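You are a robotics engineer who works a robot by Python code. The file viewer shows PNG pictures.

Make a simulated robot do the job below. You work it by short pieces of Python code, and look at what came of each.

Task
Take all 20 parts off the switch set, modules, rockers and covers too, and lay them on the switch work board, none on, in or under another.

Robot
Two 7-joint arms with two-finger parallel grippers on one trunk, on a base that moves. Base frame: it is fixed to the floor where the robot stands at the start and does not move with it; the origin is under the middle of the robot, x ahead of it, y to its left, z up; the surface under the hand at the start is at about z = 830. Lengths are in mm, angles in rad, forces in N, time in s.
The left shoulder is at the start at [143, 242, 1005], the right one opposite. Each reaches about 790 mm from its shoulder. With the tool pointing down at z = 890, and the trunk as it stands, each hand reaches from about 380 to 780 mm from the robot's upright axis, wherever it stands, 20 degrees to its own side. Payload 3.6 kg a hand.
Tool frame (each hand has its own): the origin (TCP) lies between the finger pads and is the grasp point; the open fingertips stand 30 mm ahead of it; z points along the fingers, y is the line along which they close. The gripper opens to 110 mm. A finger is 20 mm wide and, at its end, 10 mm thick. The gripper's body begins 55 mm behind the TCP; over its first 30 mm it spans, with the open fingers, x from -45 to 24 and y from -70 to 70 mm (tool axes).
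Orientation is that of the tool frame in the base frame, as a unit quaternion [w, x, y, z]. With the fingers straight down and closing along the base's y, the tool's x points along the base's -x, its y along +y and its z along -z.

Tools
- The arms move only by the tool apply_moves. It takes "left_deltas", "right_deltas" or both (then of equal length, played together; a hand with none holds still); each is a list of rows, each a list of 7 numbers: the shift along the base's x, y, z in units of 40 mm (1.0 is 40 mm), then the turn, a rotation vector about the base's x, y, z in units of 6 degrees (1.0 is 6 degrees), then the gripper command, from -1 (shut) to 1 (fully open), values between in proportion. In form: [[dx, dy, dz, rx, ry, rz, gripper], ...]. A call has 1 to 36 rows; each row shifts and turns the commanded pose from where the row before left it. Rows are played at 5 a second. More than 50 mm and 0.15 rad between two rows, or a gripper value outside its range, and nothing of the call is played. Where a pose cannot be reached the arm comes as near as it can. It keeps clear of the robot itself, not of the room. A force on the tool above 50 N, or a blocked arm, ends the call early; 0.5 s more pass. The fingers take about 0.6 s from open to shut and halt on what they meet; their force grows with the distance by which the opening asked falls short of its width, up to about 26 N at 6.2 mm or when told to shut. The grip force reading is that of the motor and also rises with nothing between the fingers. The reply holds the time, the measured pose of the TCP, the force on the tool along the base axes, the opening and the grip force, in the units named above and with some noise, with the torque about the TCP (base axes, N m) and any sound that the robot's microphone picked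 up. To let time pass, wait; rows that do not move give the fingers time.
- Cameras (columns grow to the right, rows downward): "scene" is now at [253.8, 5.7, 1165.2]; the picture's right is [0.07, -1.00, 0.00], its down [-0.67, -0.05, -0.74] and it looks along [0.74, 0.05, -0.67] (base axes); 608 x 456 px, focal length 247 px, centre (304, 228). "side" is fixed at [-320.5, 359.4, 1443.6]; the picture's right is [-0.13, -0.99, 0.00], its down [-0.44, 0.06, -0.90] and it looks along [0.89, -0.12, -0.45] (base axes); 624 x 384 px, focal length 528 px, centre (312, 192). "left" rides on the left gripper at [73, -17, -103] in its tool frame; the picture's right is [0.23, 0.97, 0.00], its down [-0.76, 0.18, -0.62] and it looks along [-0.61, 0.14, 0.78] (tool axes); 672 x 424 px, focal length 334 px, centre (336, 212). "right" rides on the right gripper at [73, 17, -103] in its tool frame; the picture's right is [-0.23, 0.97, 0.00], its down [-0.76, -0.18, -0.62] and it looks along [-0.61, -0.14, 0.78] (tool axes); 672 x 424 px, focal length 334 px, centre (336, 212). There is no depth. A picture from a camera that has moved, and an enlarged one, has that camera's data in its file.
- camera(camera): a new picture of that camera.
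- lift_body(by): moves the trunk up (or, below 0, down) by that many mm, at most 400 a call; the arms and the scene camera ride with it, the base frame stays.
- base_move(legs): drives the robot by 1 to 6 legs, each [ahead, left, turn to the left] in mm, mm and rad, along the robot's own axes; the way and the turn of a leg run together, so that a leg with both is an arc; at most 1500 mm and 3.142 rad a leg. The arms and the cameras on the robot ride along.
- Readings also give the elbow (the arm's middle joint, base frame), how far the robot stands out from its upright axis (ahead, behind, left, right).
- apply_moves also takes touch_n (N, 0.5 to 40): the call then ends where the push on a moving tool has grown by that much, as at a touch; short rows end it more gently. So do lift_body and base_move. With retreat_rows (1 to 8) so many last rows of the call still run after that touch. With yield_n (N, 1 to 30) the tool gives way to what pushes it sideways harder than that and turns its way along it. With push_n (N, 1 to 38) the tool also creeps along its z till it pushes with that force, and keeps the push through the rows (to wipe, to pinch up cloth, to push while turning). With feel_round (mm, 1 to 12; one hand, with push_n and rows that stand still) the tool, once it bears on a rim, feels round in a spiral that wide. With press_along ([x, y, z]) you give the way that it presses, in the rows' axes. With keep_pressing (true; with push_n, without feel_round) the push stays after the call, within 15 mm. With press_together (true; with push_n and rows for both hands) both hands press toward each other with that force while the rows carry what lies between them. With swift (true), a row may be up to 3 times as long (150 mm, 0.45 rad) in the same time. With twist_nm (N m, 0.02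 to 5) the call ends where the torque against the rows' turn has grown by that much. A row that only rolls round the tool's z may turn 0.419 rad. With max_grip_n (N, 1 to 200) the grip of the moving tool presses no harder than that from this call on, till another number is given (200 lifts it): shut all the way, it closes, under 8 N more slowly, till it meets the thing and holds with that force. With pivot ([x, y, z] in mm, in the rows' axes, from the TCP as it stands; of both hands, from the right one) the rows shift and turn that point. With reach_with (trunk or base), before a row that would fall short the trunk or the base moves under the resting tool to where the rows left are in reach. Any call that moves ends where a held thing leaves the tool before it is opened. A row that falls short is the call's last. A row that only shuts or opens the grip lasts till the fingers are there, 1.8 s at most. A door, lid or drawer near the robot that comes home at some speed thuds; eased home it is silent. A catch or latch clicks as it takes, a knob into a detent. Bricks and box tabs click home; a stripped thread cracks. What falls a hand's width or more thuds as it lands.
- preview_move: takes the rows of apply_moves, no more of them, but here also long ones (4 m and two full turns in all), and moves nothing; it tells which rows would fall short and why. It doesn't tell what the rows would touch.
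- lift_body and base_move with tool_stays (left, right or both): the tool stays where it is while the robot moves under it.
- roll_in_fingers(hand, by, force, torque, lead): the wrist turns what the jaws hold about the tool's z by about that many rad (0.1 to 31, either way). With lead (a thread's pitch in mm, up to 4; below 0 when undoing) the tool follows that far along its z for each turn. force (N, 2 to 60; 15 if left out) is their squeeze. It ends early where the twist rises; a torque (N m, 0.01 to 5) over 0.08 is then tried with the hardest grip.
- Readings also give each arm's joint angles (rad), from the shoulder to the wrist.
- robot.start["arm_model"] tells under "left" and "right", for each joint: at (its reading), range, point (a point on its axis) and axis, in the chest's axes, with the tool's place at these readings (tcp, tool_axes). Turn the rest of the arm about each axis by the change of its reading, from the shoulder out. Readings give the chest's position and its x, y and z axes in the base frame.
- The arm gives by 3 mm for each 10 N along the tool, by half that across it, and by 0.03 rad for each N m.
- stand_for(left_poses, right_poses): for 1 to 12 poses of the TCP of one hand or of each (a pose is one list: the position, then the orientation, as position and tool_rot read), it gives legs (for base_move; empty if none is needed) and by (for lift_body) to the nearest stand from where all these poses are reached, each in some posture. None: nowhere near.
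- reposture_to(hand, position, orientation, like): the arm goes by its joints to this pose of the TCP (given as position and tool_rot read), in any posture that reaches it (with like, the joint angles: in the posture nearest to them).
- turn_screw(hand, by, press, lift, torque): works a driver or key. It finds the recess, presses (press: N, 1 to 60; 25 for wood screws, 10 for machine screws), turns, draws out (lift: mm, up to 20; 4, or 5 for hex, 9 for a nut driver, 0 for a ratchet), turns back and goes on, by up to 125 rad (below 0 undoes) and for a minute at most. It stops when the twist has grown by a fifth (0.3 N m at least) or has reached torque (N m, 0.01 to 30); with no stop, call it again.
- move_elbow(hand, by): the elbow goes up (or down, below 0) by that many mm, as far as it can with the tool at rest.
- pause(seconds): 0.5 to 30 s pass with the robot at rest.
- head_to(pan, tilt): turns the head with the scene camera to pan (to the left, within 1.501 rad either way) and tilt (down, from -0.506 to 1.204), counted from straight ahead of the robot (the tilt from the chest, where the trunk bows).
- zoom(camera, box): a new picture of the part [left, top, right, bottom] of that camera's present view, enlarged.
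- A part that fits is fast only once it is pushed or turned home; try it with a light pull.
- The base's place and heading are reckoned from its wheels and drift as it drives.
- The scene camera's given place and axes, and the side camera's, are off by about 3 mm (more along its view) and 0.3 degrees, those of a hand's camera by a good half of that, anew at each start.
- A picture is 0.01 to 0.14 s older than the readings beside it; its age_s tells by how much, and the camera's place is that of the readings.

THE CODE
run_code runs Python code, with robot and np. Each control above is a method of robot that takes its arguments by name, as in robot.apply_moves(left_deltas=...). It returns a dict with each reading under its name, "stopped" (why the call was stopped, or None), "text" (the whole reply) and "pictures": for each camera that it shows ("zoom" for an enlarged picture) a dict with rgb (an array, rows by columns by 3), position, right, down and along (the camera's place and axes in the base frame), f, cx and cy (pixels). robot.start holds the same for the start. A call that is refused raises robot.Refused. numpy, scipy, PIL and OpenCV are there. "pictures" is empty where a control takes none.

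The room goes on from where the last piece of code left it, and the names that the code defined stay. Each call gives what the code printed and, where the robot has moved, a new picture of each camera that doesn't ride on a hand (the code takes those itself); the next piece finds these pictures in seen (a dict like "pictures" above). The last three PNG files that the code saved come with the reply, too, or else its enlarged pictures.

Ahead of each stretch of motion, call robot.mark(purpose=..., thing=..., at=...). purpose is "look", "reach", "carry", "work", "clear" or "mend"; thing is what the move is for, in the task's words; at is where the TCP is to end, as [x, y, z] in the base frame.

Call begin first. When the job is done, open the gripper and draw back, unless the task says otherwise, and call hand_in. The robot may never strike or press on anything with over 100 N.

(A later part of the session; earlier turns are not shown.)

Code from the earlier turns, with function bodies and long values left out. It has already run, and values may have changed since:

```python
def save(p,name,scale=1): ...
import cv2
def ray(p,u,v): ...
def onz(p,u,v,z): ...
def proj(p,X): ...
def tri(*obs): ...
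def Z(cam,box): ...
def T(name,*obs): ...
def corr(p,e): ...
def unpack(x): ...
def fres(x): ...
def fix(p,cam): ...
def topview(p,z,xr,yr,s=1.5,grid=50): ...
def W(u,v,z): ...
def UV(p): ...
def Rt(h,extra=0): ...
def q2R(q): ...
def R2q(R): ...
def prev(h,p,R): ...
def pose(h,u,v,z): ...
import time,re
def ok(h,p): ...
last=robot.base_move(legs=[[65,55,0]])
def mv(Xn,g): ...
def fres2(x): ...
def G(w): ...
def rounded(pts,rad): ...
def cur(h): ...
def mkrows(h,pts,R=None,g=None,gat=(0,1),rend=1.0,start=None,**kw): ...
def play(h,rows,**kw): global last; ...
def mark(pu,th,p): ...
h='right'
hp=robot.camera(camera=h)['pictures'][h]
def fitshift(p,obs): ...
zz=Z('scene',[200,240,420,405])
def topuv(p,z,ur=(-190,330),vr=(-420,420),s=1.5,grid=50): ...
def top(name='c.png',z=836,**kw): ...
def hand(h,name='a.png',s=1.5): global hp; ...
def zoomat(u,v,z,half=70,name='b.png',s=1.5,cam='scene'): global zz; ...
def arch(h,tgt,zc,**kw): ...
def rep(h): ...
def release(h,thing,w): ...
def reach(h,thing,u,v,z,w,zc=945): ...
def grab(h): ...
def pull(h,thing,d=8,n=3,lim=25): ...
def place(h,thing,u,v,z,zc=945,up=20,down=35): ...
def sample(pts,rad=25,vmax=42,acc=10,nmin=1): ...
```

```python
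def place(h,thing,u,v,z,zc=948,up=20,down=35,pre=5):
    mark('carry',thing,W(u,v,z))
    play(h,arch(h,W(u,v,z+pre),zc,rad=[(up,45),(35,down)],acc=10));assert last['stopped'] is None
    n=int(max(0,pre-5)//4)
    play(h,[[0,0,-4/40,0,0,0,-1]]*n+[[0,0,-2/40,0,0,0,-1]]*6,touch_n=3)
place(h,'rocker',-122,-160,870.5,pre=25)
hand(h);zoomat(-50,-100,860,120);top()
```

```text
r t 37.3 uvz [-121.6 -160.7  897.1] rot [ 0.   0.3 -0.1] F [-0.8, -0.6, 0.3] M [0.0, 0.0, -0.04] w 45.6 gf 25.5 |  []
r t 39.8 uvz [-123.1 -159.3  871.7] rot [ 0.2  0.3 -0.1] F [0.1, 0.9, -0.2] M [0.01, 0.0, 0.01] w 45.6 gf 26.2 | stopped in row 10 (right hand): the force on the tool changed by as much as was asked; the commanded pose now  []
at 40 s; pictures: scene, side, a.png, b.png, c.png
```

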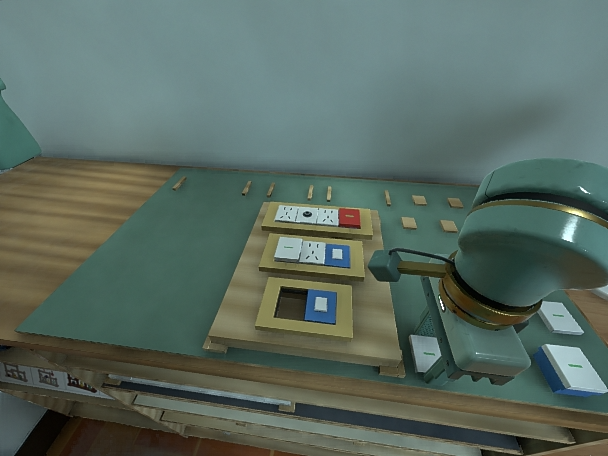

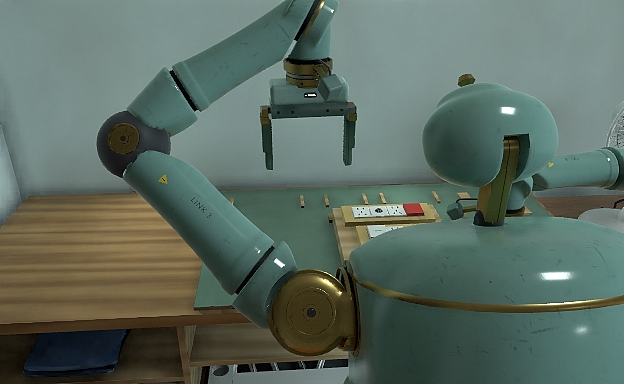

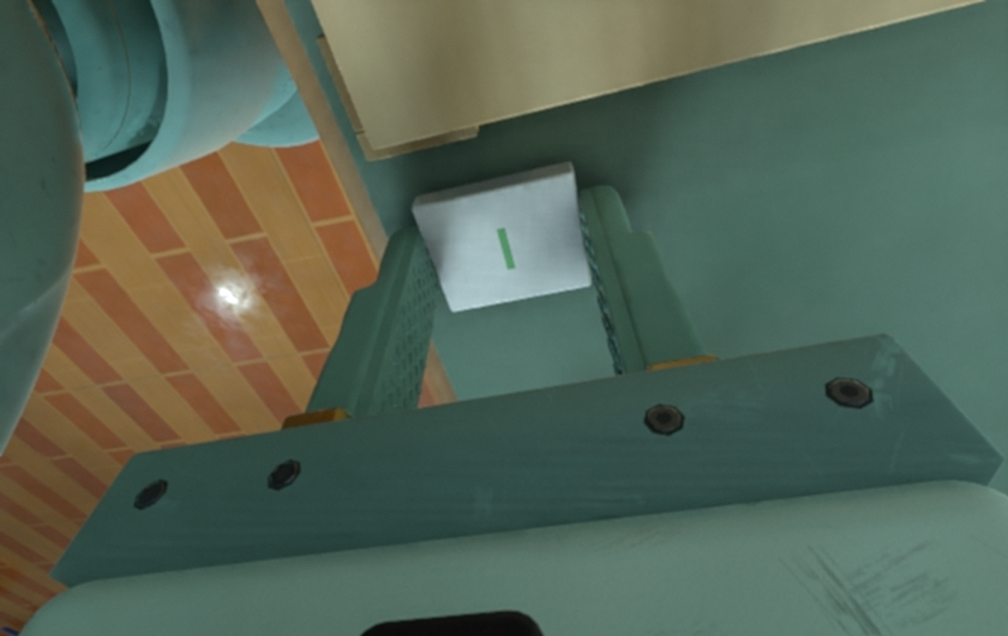

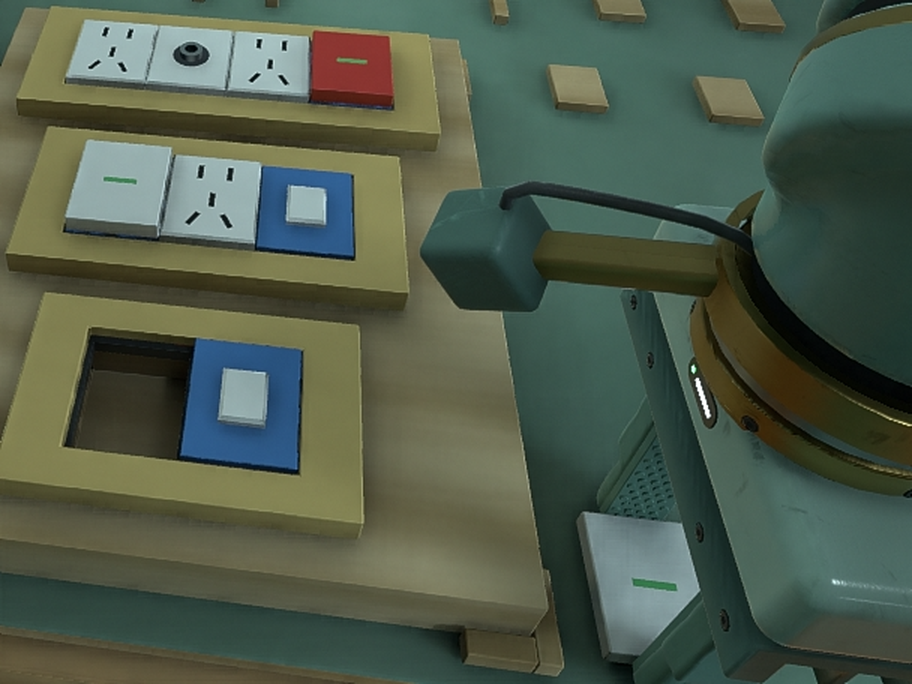

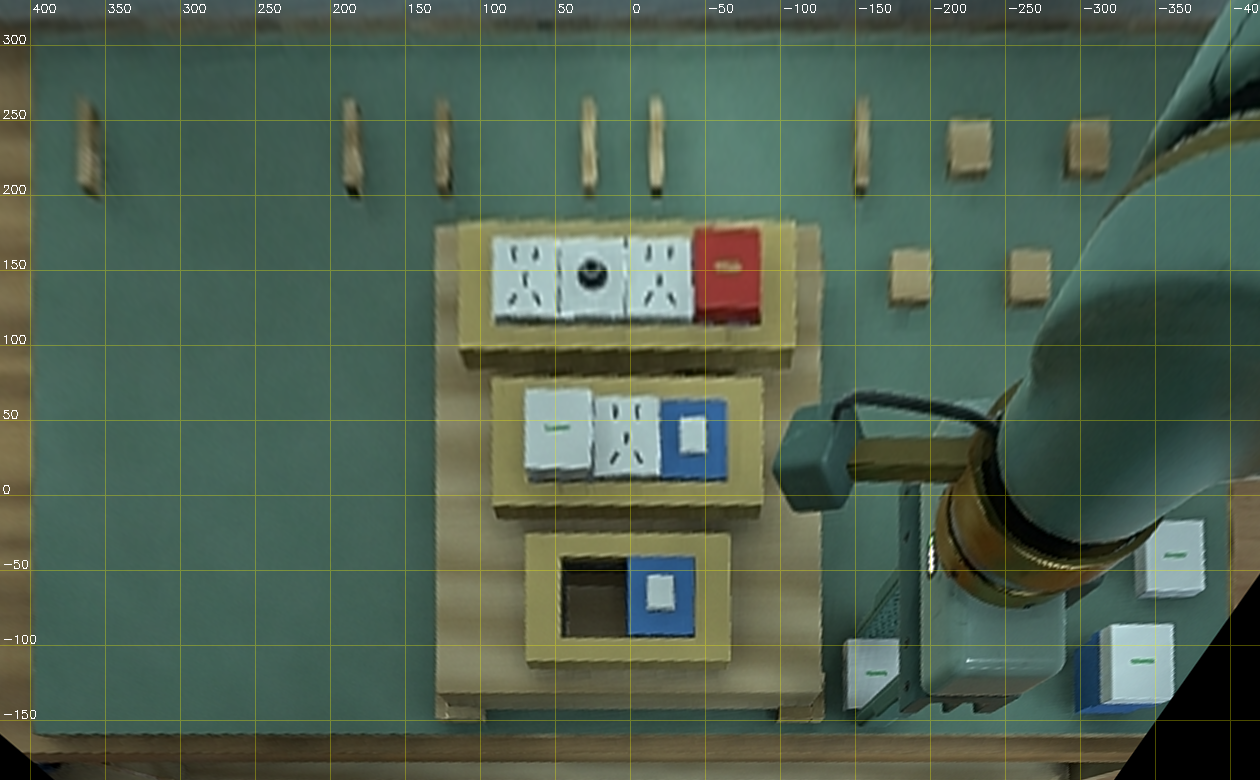

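```python
def findmark(p,c=(336.7,165.3),r=40):
    im=np.asarray(p['rgb']).astype(int);m=(im[...,1]-im[...,0]>18)&(im[...,1]-im[...,2]>18)&(im[...,1]>110)
    n,lab,st,cen=cv2.connectedComponentsWithStats(m.astype(np.uint8))
    cand=[(np.hypot(*(cen[i]-c)),i) for i in range(1,n) if 50<st[i,4]<400]
    d,i=min(cand);return cen[i]+.5,st[i,4]
ref=findmark(hp)[0];print(ref)
release(h,'rocker',55)
reach(h,'rocker',0.2,38.5,912.5,52)
hand(h);print(findmark(hp),(findmark(hp)[0]-ref)/2.4)
```

```text
[337.45 165.96]
r t 40.6 uvz [-121.8 -159.6  871.6] rot [ 0.   0.3 -0.1] F [-0.1, -0.5, 0.5] M [0.02, -0.03, -0.02] w 55.1 gf 0.2 |  []
r t 43.6 uvz [ -2.3  38.7 912.6] rot [ 0.4 -0.1 -0.1] F [-0.4, -0.8, -0.4] M [0.01, 0.02, 0.04] w 52.4 gf 0.1 |  []
(array([337.72, 160.43]), np.int32(150)) [ 0.11 -2.3 ]
at 44 s; pictures: scene, side, a.png
```

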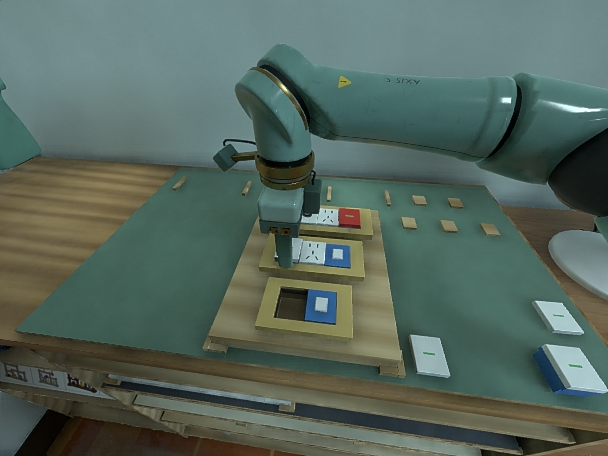

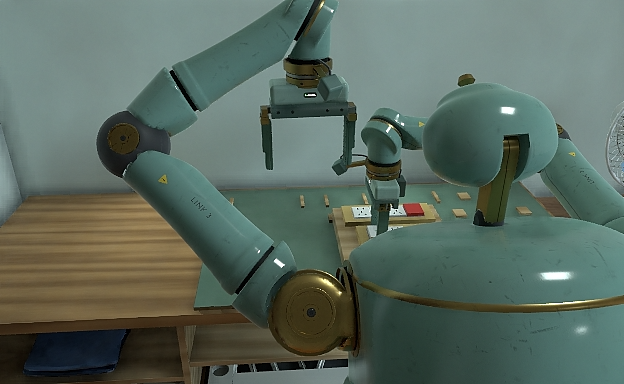

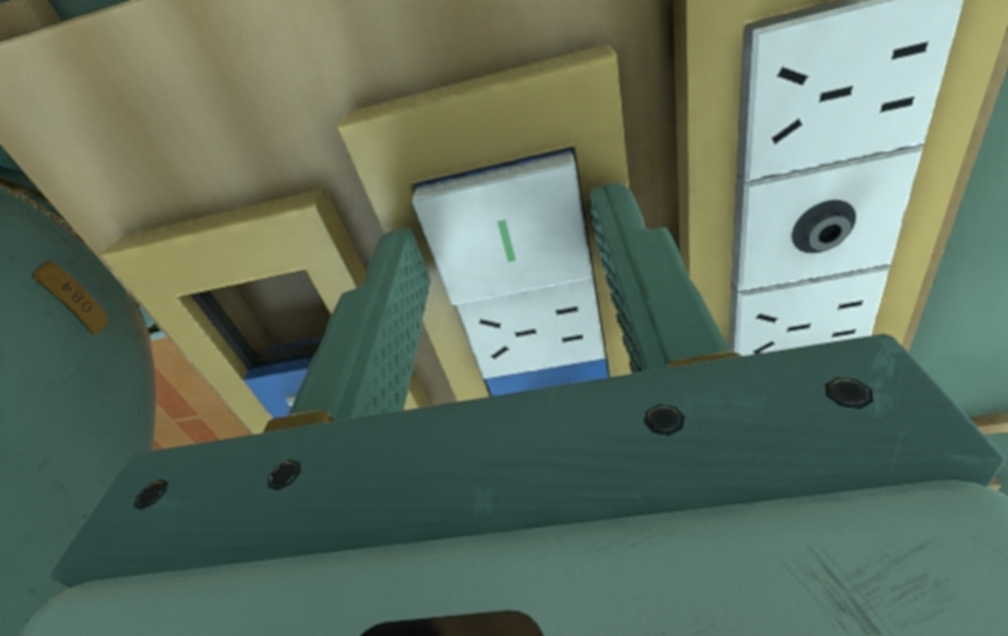

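```python
def dW(du,dv,dz): return [float(a) for a in (W(du,dv,dz)-W(0,0,0))/40]
def grab(h,du=0,dv=0,dz=0):
    play(h,[[*dW(du,dv,dz),0,0,0,-1]]+([[0,0,0,0,0,0,-1]]*3 if (du or dv or dz) else []),max_grip_n=6)
def pull(h,thing,d=9,n=4,lim=25,f=20):
    mark('work',thing,cur(h)[0]+[0,0,d]);play(h,[[0,0,0,0,0,0,-1]]+[[0,0,d/n/40,0,0,0,-1]]*n,touch_n=lim,max_grip_n=f)
grab(h,du=0.7)
if last[h+'_grip_width']<46.5:
    pull(h,'rocker')
hand(h);zoomat(0,39,880,45)
```

```text
r t 45.2 uvz [ -0.4  38.3 911.8] rot [ 0.2  0.1 -0. ] F [-1.7, -0.8, 0.0] M [0.02, 0.07, -0.02] w 45.8 gf 6.1 |  ['heard: pop']
r t 46.9 uvz [  0.8  38.1 921.3] rot [ 0.2  0.1 -0. ] F [-0.8, -0.5, 0.7] M [-0.02, 0.0, 0.04] w 45.6 gf 18.1 |  []
at 47 s; pictures: scene, side, a.png, b.png
```

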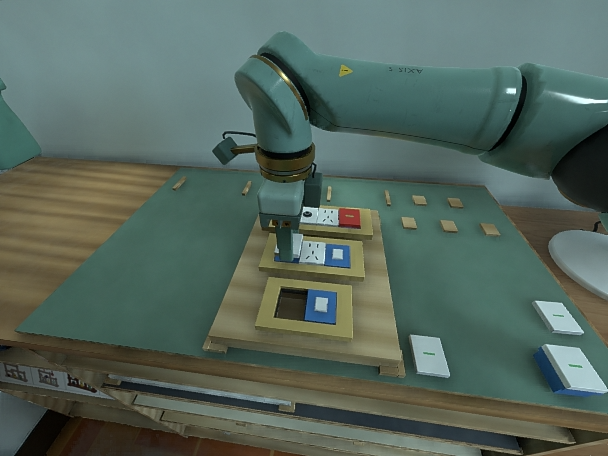

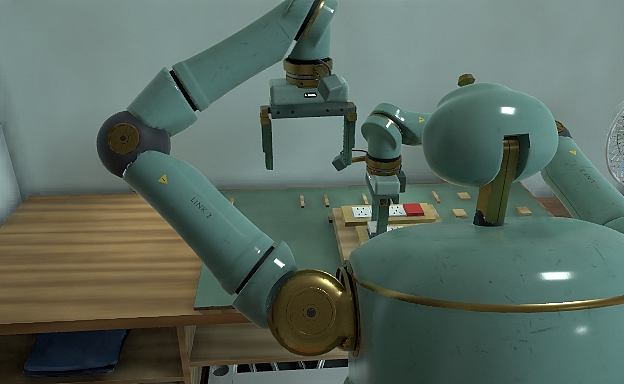

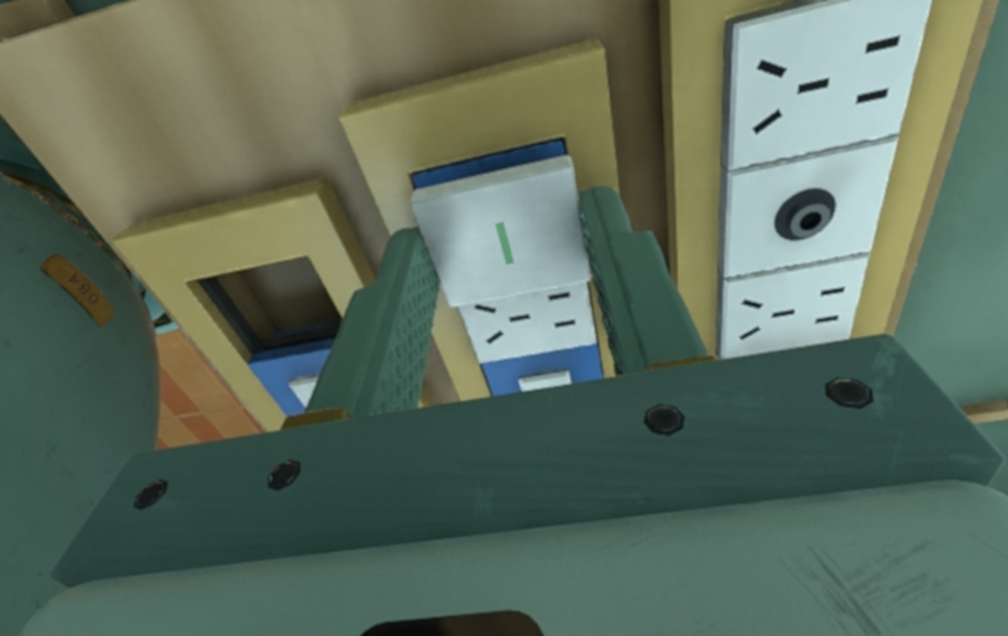

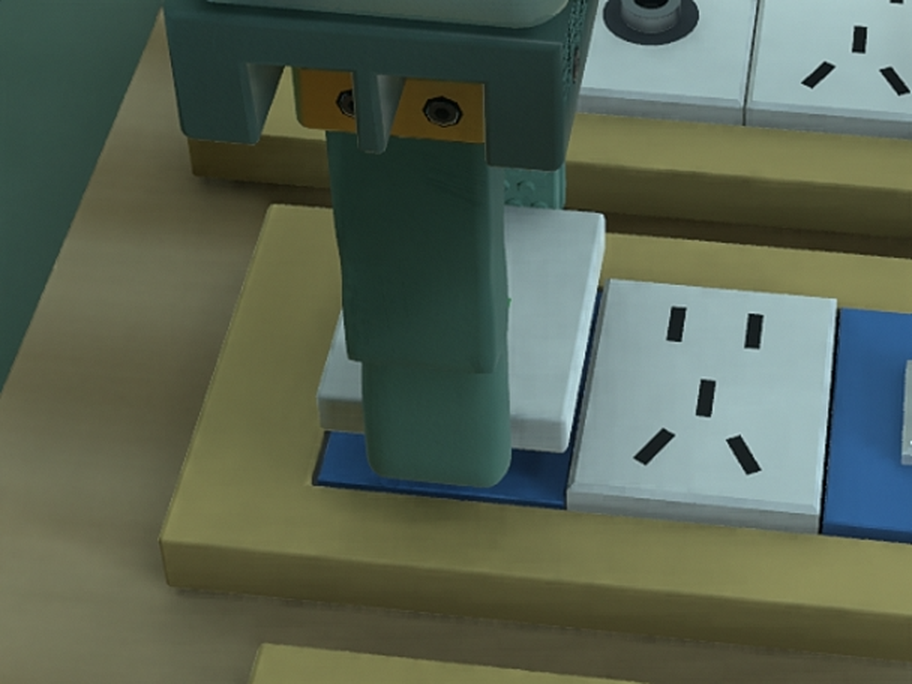

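```python
def markoff(p):
    d=findmark(p)[0]-ref; return (d[0]-0.2*d[1])/2.4, -d[1]/2.3
place(h,'rocker',-122,-211,871)
release(h,'rocker',55)
reach(h,'rocker',92.3,-58.5,912.5,53)
hand(h);print(markoff(hp))
```

```text
r t 50.0 uvz [-121.3 -211.5  876.8] rot [ 0.2 -0.2 -0. ] F [-0.4, -0.2, -0.2] M [-0.01, -0.02, 0.01] w 45.6 gf 17.4 |  []
r t 51.3 uvz [-122.5 -211.1  870.4] rot [ 0.2 -0.2 -0. ] F [0.7, 0.5, 2.1] M [0.04, 0.03, -0.02] w 45.6 gf 17.7 | stopped in row 4 (right hand): the force on the tool changed by as much as was asked; the commanded pose now l []
r t 52.0 uvz [-122.6 -211.2  870.3] rot [ 0.1 -0.1 -0. ] F [0.6, -0.1, -0.4] M [-0.02, 0.0, 0.01] w 55.4 gf 0.1 |  []
r t 55.1 uvz [ 92.5 -58.  913.4] rot [ 0.1 -0.2  0.1] F [0.2, -1.2, -0.9] M [0.01, -0.01, 0.03] w 52.7 gf 0.1 |  []
(np.float64(-0.9207151944747238), np.float64(2.6547816604238754))
at 55 s; pictures: scene, side, a.png
```

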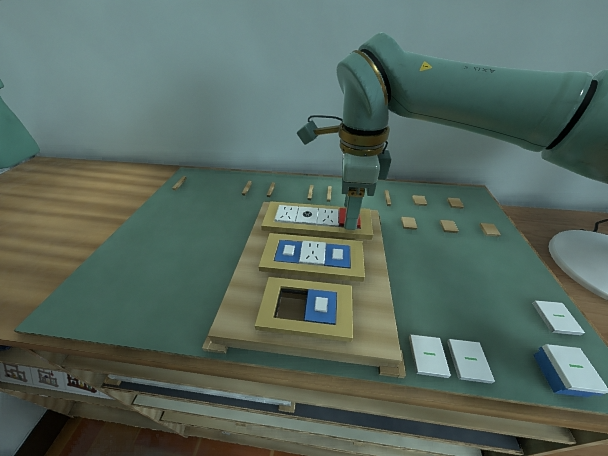

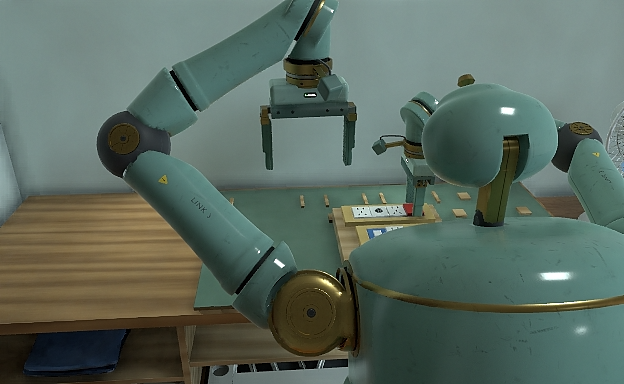

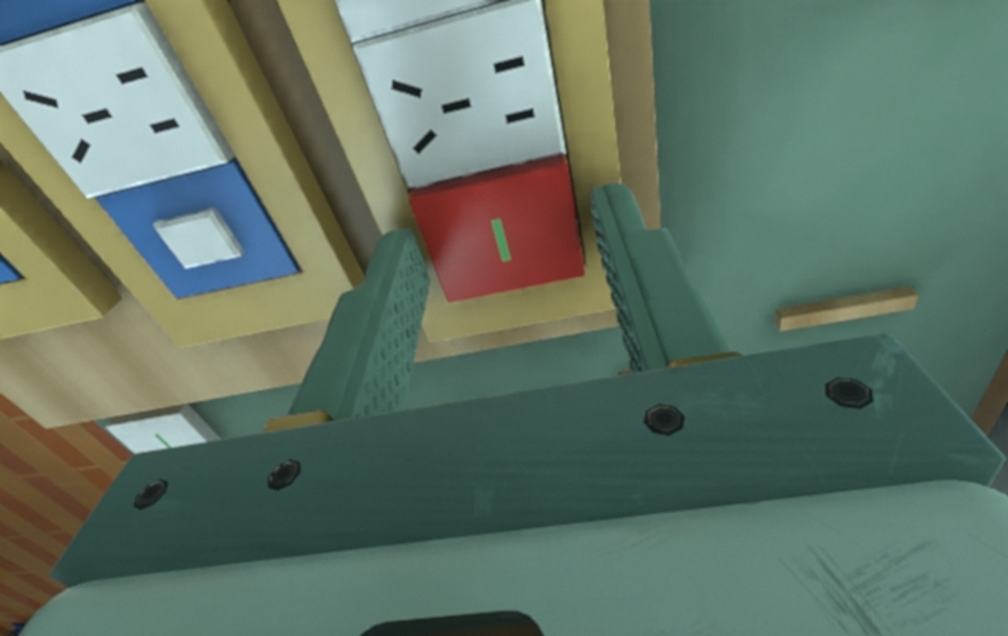

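```python
grab(h,du=-0.9,dz=-1)
if last[h+'_grip_width']<46.5:
    pull(h,'rocker')
hand(h);zoomat(92,-58,880,35)
```

```text
r t 56.0 uvz [ 90.7 -59.1 913.6] rot [ 0.1 -0.2  0.1] F [-0.3, 0.2, -0.8] M [0.01, -0.02, 0.01] w 45.9 gf 5.5 |  []
r t 57.3 uvz [ 91.5 -58.2 921.6] rot [-0.  -0.2  0.1] F [0.1, 0.5, -0.6] M [0.01, 0.0, 0.01] w 45.5 gf 17.6 |  ['heard: pop']
at 57 s; pictures: scene, side, a.png, b.png
```

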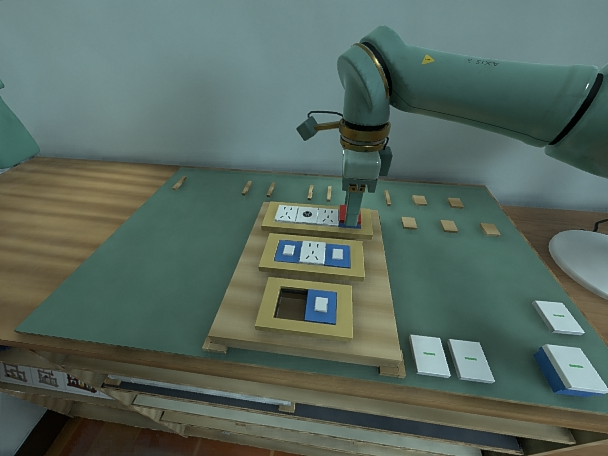

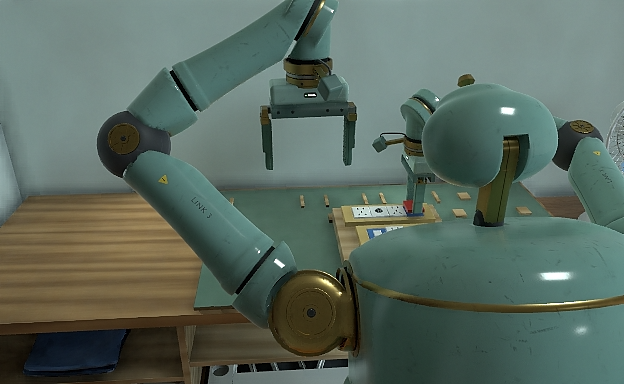

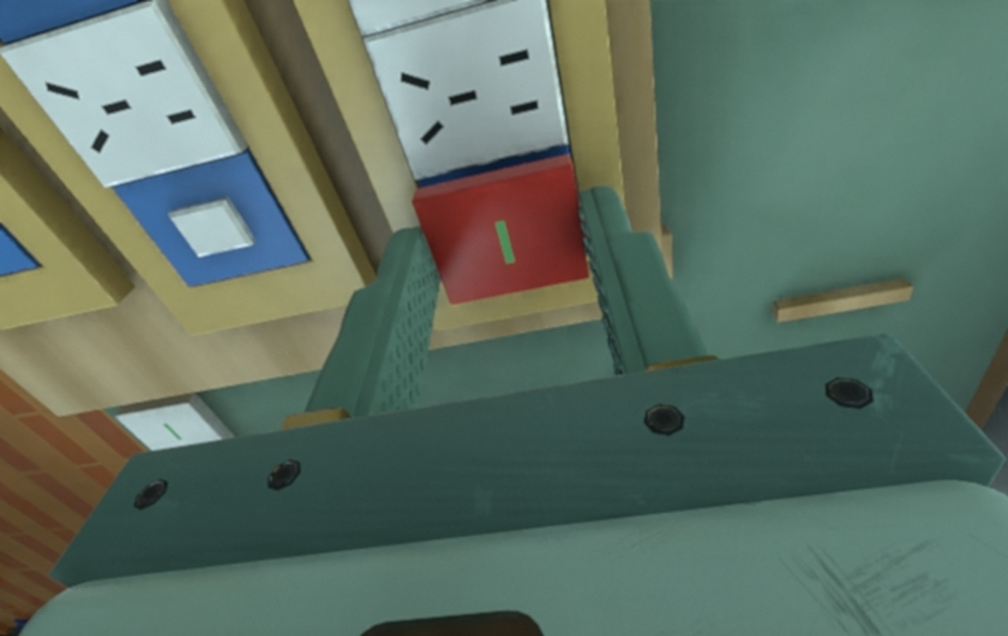

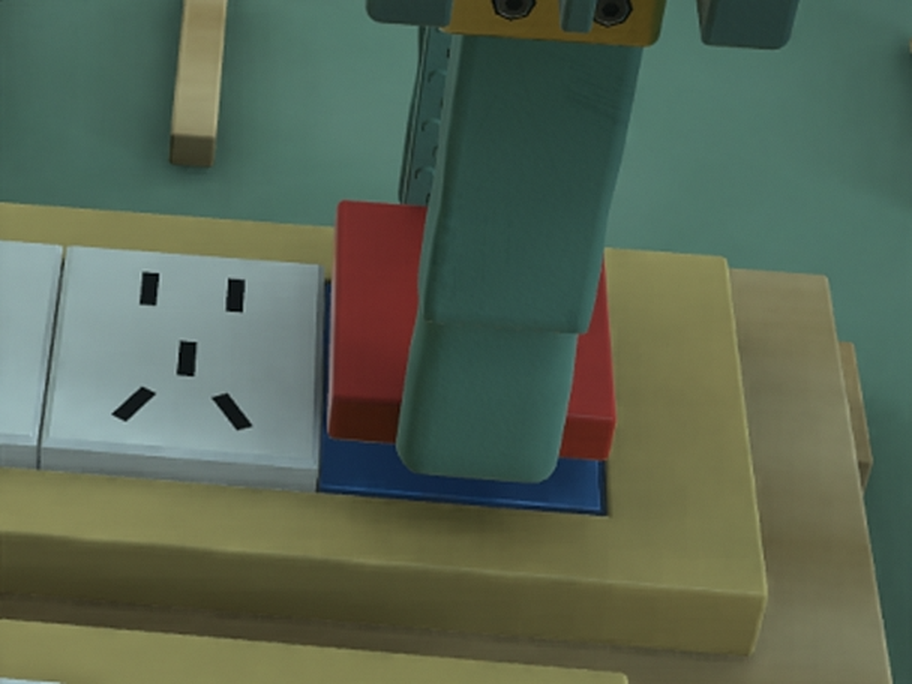

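```python
place(h,'rocker',-122,-260.5,872)
release(h,'rocker',55)
t=W(-126,-310,891);mark('mend','rocker on its module',t)
play(h,arch(h,t,918,rad=[(14,25),(25,14)],acc=8))
hand(h);print(markoff(hp));zoomat(-92,10,875,45)
```

```text
r t 60.6 uvz [-122.4 -262.5  877.6] rot [-0.2  0.   0.1] F [0.0, 0.2, -0.3] M [0.05, -0.01, 0.0] w 45.5 gf 18.0 |  []
r t 62.0 uvz [-122.8 -260.6  872.8] rot [-0.1  0.1  0.1] F [-0.2, -0.5, 0.6] M [0.0, 0.01, -0.01] w 45.5 gf 17.7 | stopped in row 4 (right hand): the force on the tool changed by as much as was asked; the commanded pose now l []
r t 62.7 uvz [-122.7 -260.8  872.7] rot [-0.1  0.1  0.1] F [-0.7, -0.3, -0.2] M [-0.06, 0.0, -0.03] w 55.6 gf 0.1 |  []
r t 64.8 uvz [-125.6 -310.   890.4] rot [-0.1  0.1  0.1] F [0.0, 0.7, 0.0] M [0.02, -0.01, 0.0] w 55.6 gf 0.1 |  []
(np.float64(0.5392857142857252), np.float64(-2.574534161490686))
at 65 s; pictures: scene, side, a.png, b.png
```

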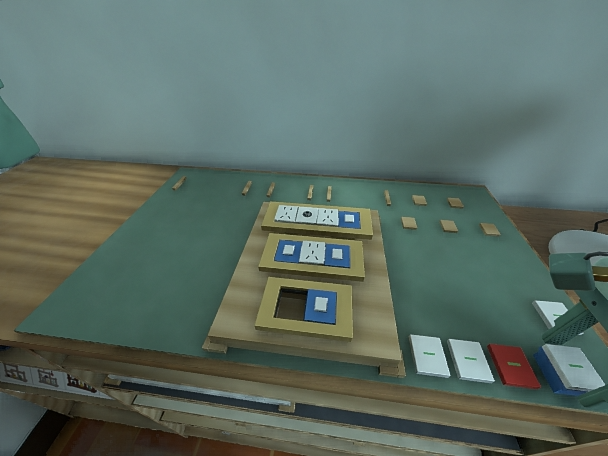

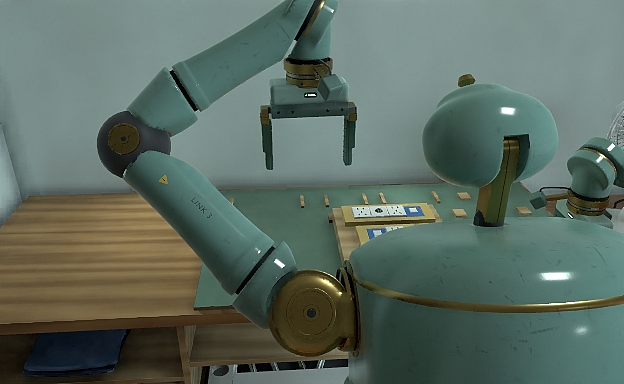

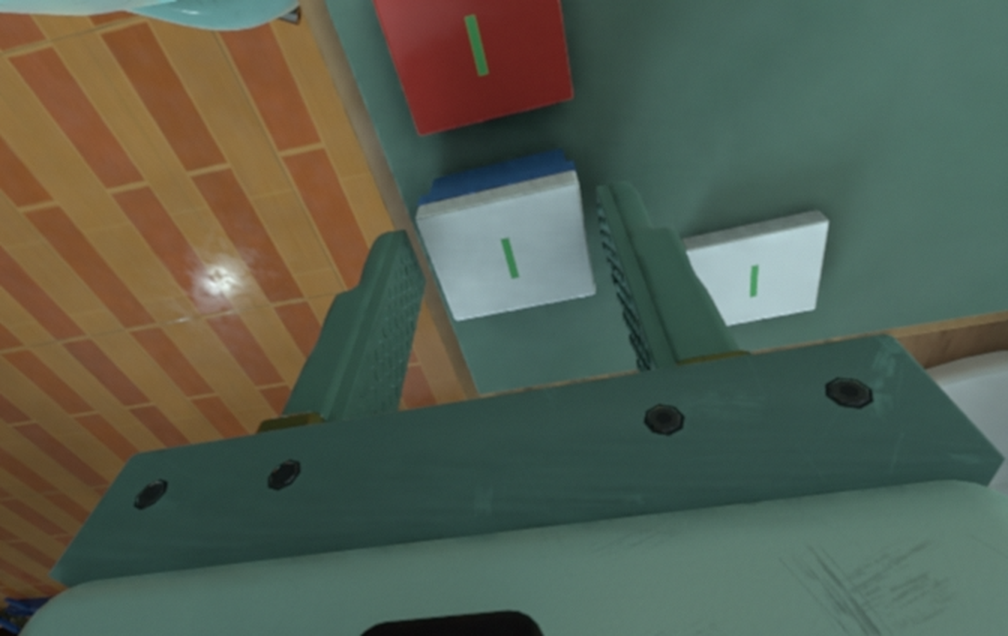

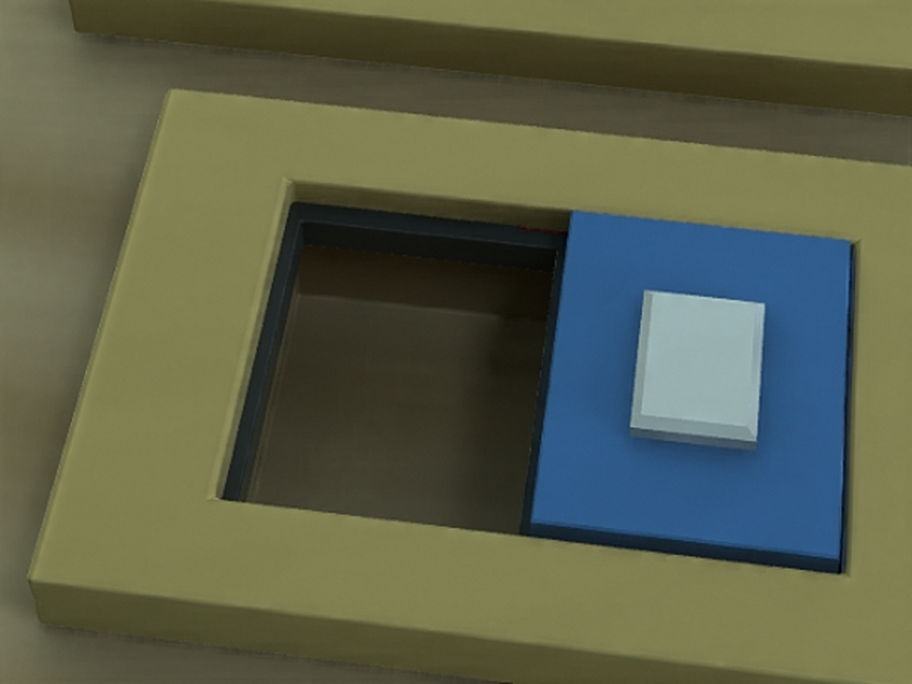

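```python
grab(h,du=0.5,dv=-2.3)
t=W(-91.7,19.8,933);mark('mend','rocker on its module',W(-91.7,19.8,912))
play(h,arch(h,t,965,rad=[(25,45),(35,18)],acc=10),max_grip_n=26)
hand(h,s=2);print(markoff(hp),findmark(hp));zoomat(-92,15,885,45)
```

```text
r t 65.9 uvz [-124.  -311.8  891.5] rot [-0.1  0.1  0.1] F [0.6, -0.2, 0.1] M [-0.01, 0.02, -0.02] w 45.8 gf 6.6 |  []
r t 69.3 uvz [-93.   19.7 930.5] rot [-0.  -0.2 -0. ] F [-0.4, 0.0, -0.9] M [-0.01, 0.0, 0.0] w 45.5 gf 25.9 |  []
(np.float64(-0.2816798941798785), np.float64(-1.3367839889578996)) (array([337.39, 169.03]), np.int32(126))
at 69 s; pictures: scene, side, a.png, b.png
```

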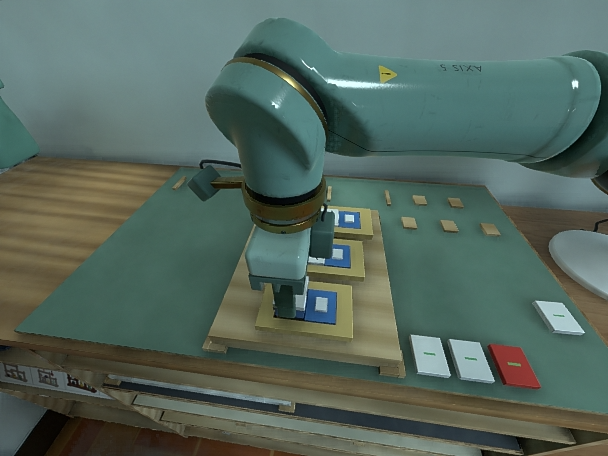

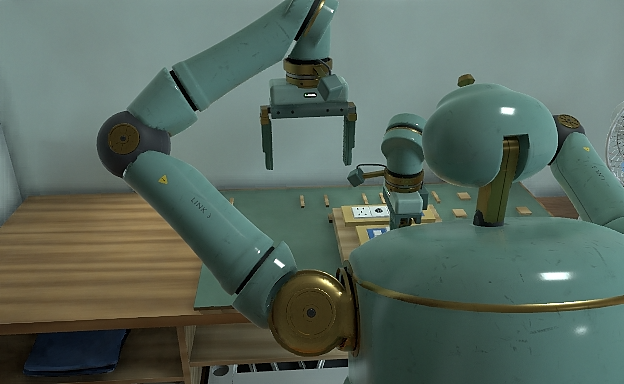

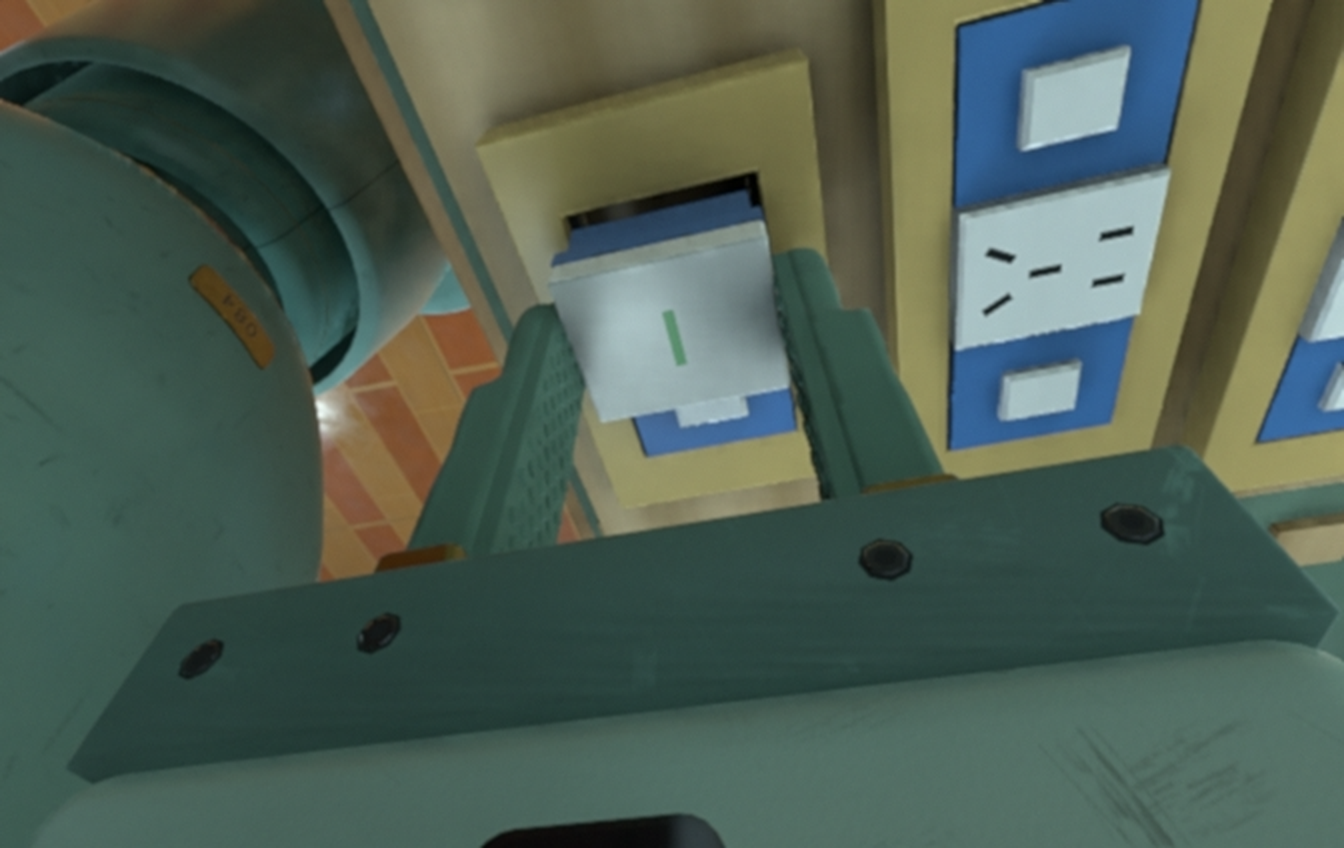

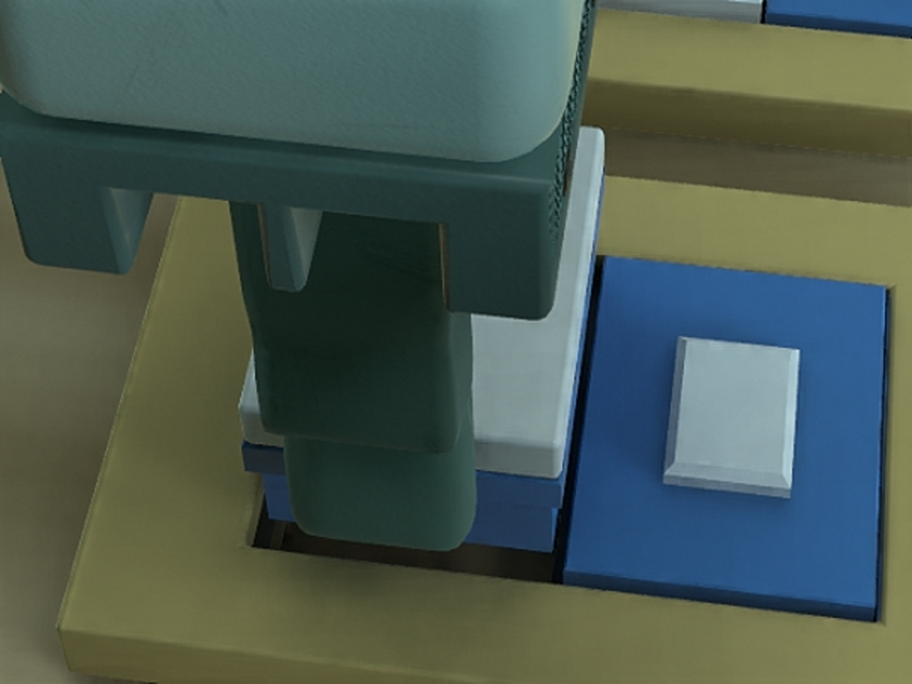

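```python
def rel(p,setobs,mk,zoff):
    d,e=fitshift(p,setobs)
    zt=p['position'][2]-103-30+zoff
    m=UV(onz(p,mk[0]/2,mk[1]/2,zt));return m-d,d,e
M=[(-129.2,60.1,875.2),(-54.8,60.2,875.2),(-3.1,0,880.2),(-115.5,39.5,875.2),(-68.5,39.5,875.2),(-129.3,-60.2,875.2)]
now=list(zip(M,[(476,147),(808,58),(1045,271),(565,216),(757,172),(622,507)]))
then=list(zip(M,[np.array(a)*2/1.5 for a in [(345,123),(610,54),(799,223),(415,181),(570,146),(456,400)]]))
print(rel(hp,now,2*findmark(hp)[0],5.0))
print(rel(hp,then,np.array([505.5,248])*2/1.5,6.5))
# scene camera: flange edges against the cover opening
zq=fix(zz,'scene')
for nm,uv,z in [('open nl',(249,546),875.2),('open nr',(882,623),875.2),('flange nl',(243,443),895.3),('flange nr',(563,478),895.3),('body nl',(268,518),876.3),('body nr',(553,552),876.3)]:
    print(nm,UV(onz(zq,uv[0]/1.5,uv[1]/1.5,z)))
```

```text
(array([-93.42,  17.86, 905.13]), array([ 1.26, -1.74,  2.47]), np.float64(1.7706284670113348))
(array([-91.86,  20.63, 893.77]), array([ 0.14, -1.77, 15.33]), np.float64(4.369363272602811))
open nl [-114.95   38.53  875.2 ]
open nr [-115.03  -40.43  875.2 ]
flange nl [-112.36   38.16  895.3 ]
flange nr [-112.06   -0.7   895.3 ]
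body nl [-111.53   36.76  876.3 ]
body nr [-111.52    0.58  876.3 ]
at 69 s; pictures: none, as the robot has not moved
```

```python
rows=[[*dW(0.9,0,-1),0,0,0,-1],[*dW(0.4,0,-1.5),0,0,0,-1]]+[[*dW(0,0,-2),0,0,0,-1]]*9
play(h,rows,touch_n=6)
hand(h,s=2);zoomat(-92,15,885,45)
```

```text
r t 72.0 uvz [-91.9  20.  912.4] rot [-0.  -0.2  0.1] F [-1.5, 0.5, 0.4] M [-0.01, 0.09, -0.01] w 45.5 gf 25.9 |  []
at 72 s; pictures: scene, side, a.png, b.png
```

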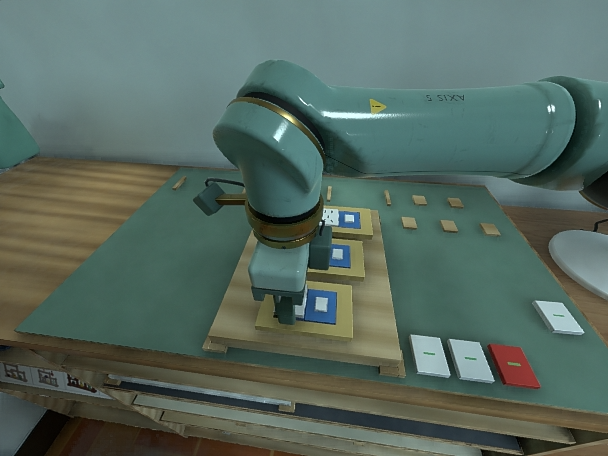

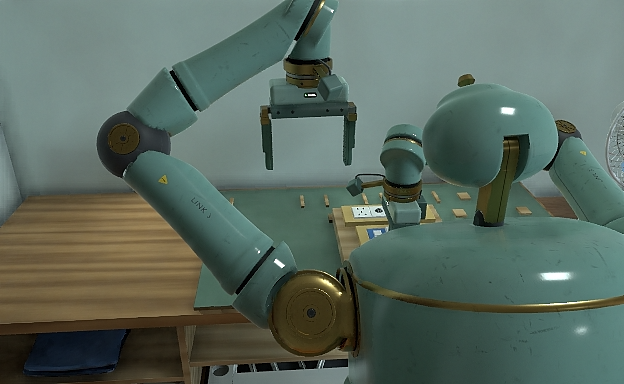

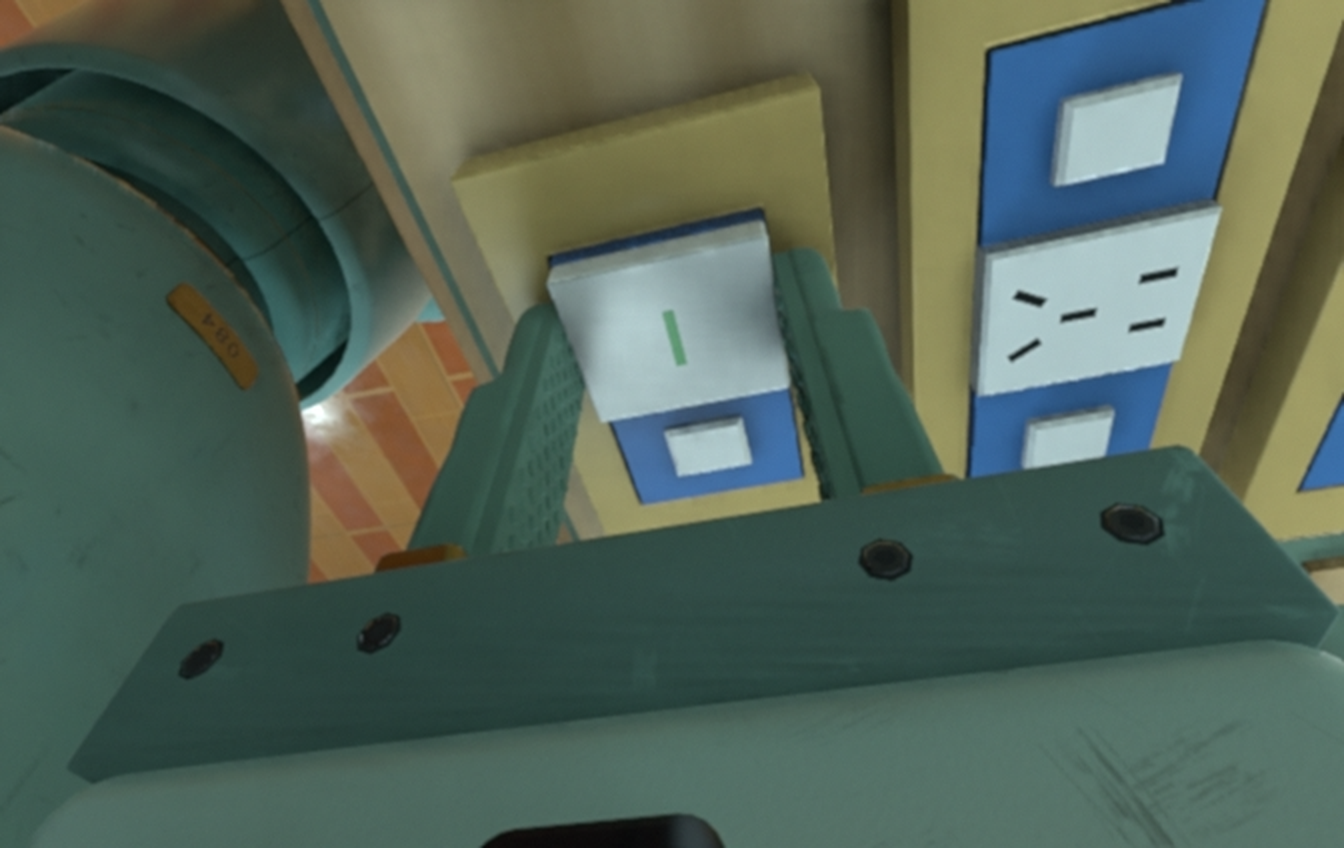

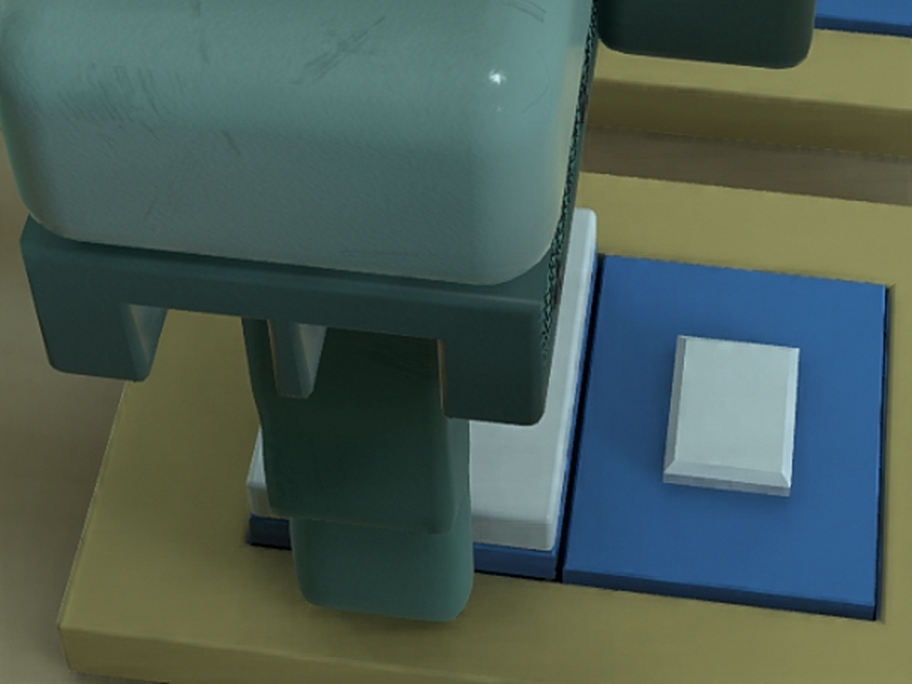

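```python
play(h,[[*dW(-0.2,0,-1.2),0,0,0,-1]]+[[*dW(0,0,-1.2),0,0,0,-1]]*6,touch_n=18)
zoomat(-92,15,885,45)
```

```text
r t 73.6 uvz [-92.7  20.8 908.2] rot [-0.1 -0.1  0.1] F [0.3, -1.0, 14.3] M [-0.08, 0.15, 0.02] w 45.5 gf 25.6 |  ['heard: pop']
at 74 s; pictures: scene, side, b.png
```

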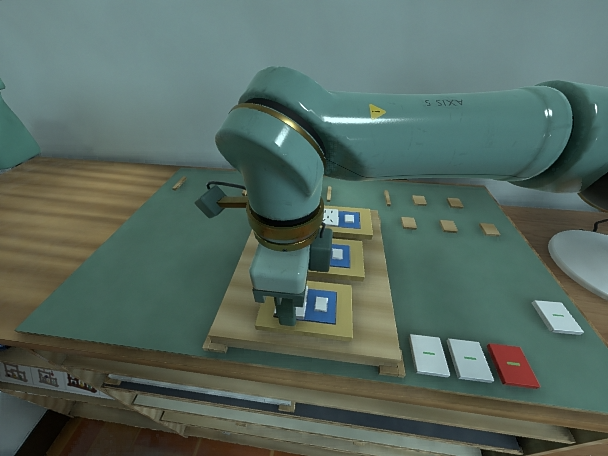

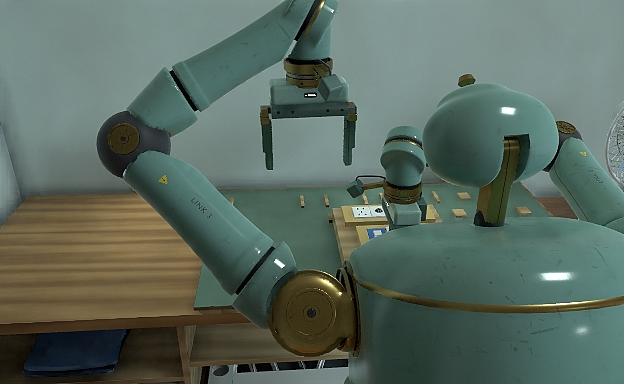

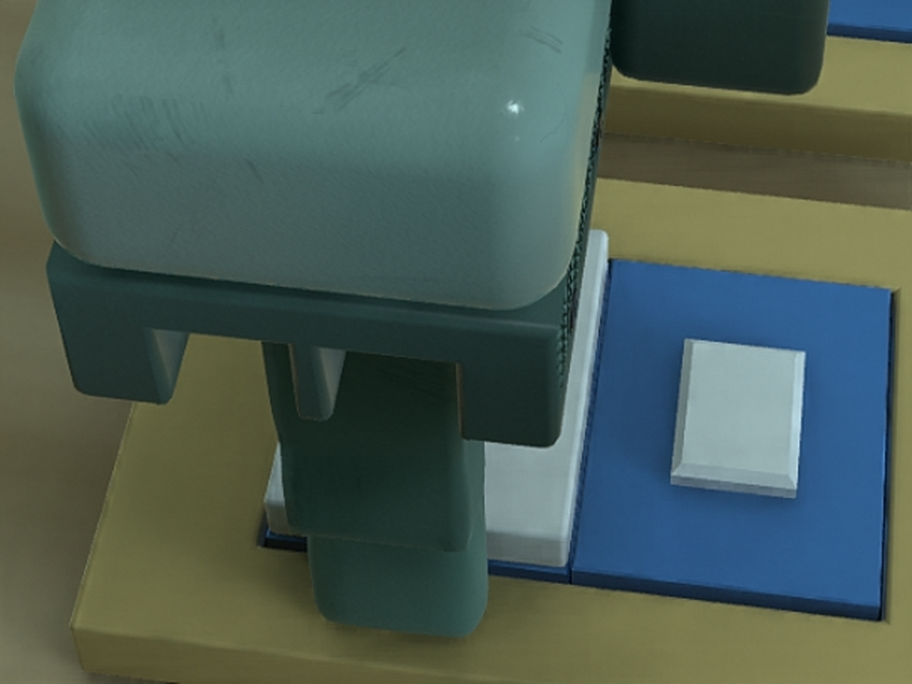

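```python
play(h,[[*dW(0,0,3),0,0,0,G(52)],[0,0,0,0,0,0,G(52)],[0,0,0,0,0,0,G(52)],[*dW(0,0,3),0,0,0,G(52)],[*dW(0,0,2.8),0,0,0,G(52)]])
hand(h);print(markoff(hp));zoomat(-92,15,885,45)
```

```text
r t 75.0 uvz [-90.8  21.2 911.8] rot [-0.1 -0.1  0.1] F [0.4, -0.4, -0.4] M [-0.01, 0.01, -0.05] w 52.6 gf 0.0 |  ['heard: snap, snap']
(np.float64(-0.8901808433296997), np.float64(0.02617230098146049))
at 75 s; pictures: scene, side, a.png, b.png
```

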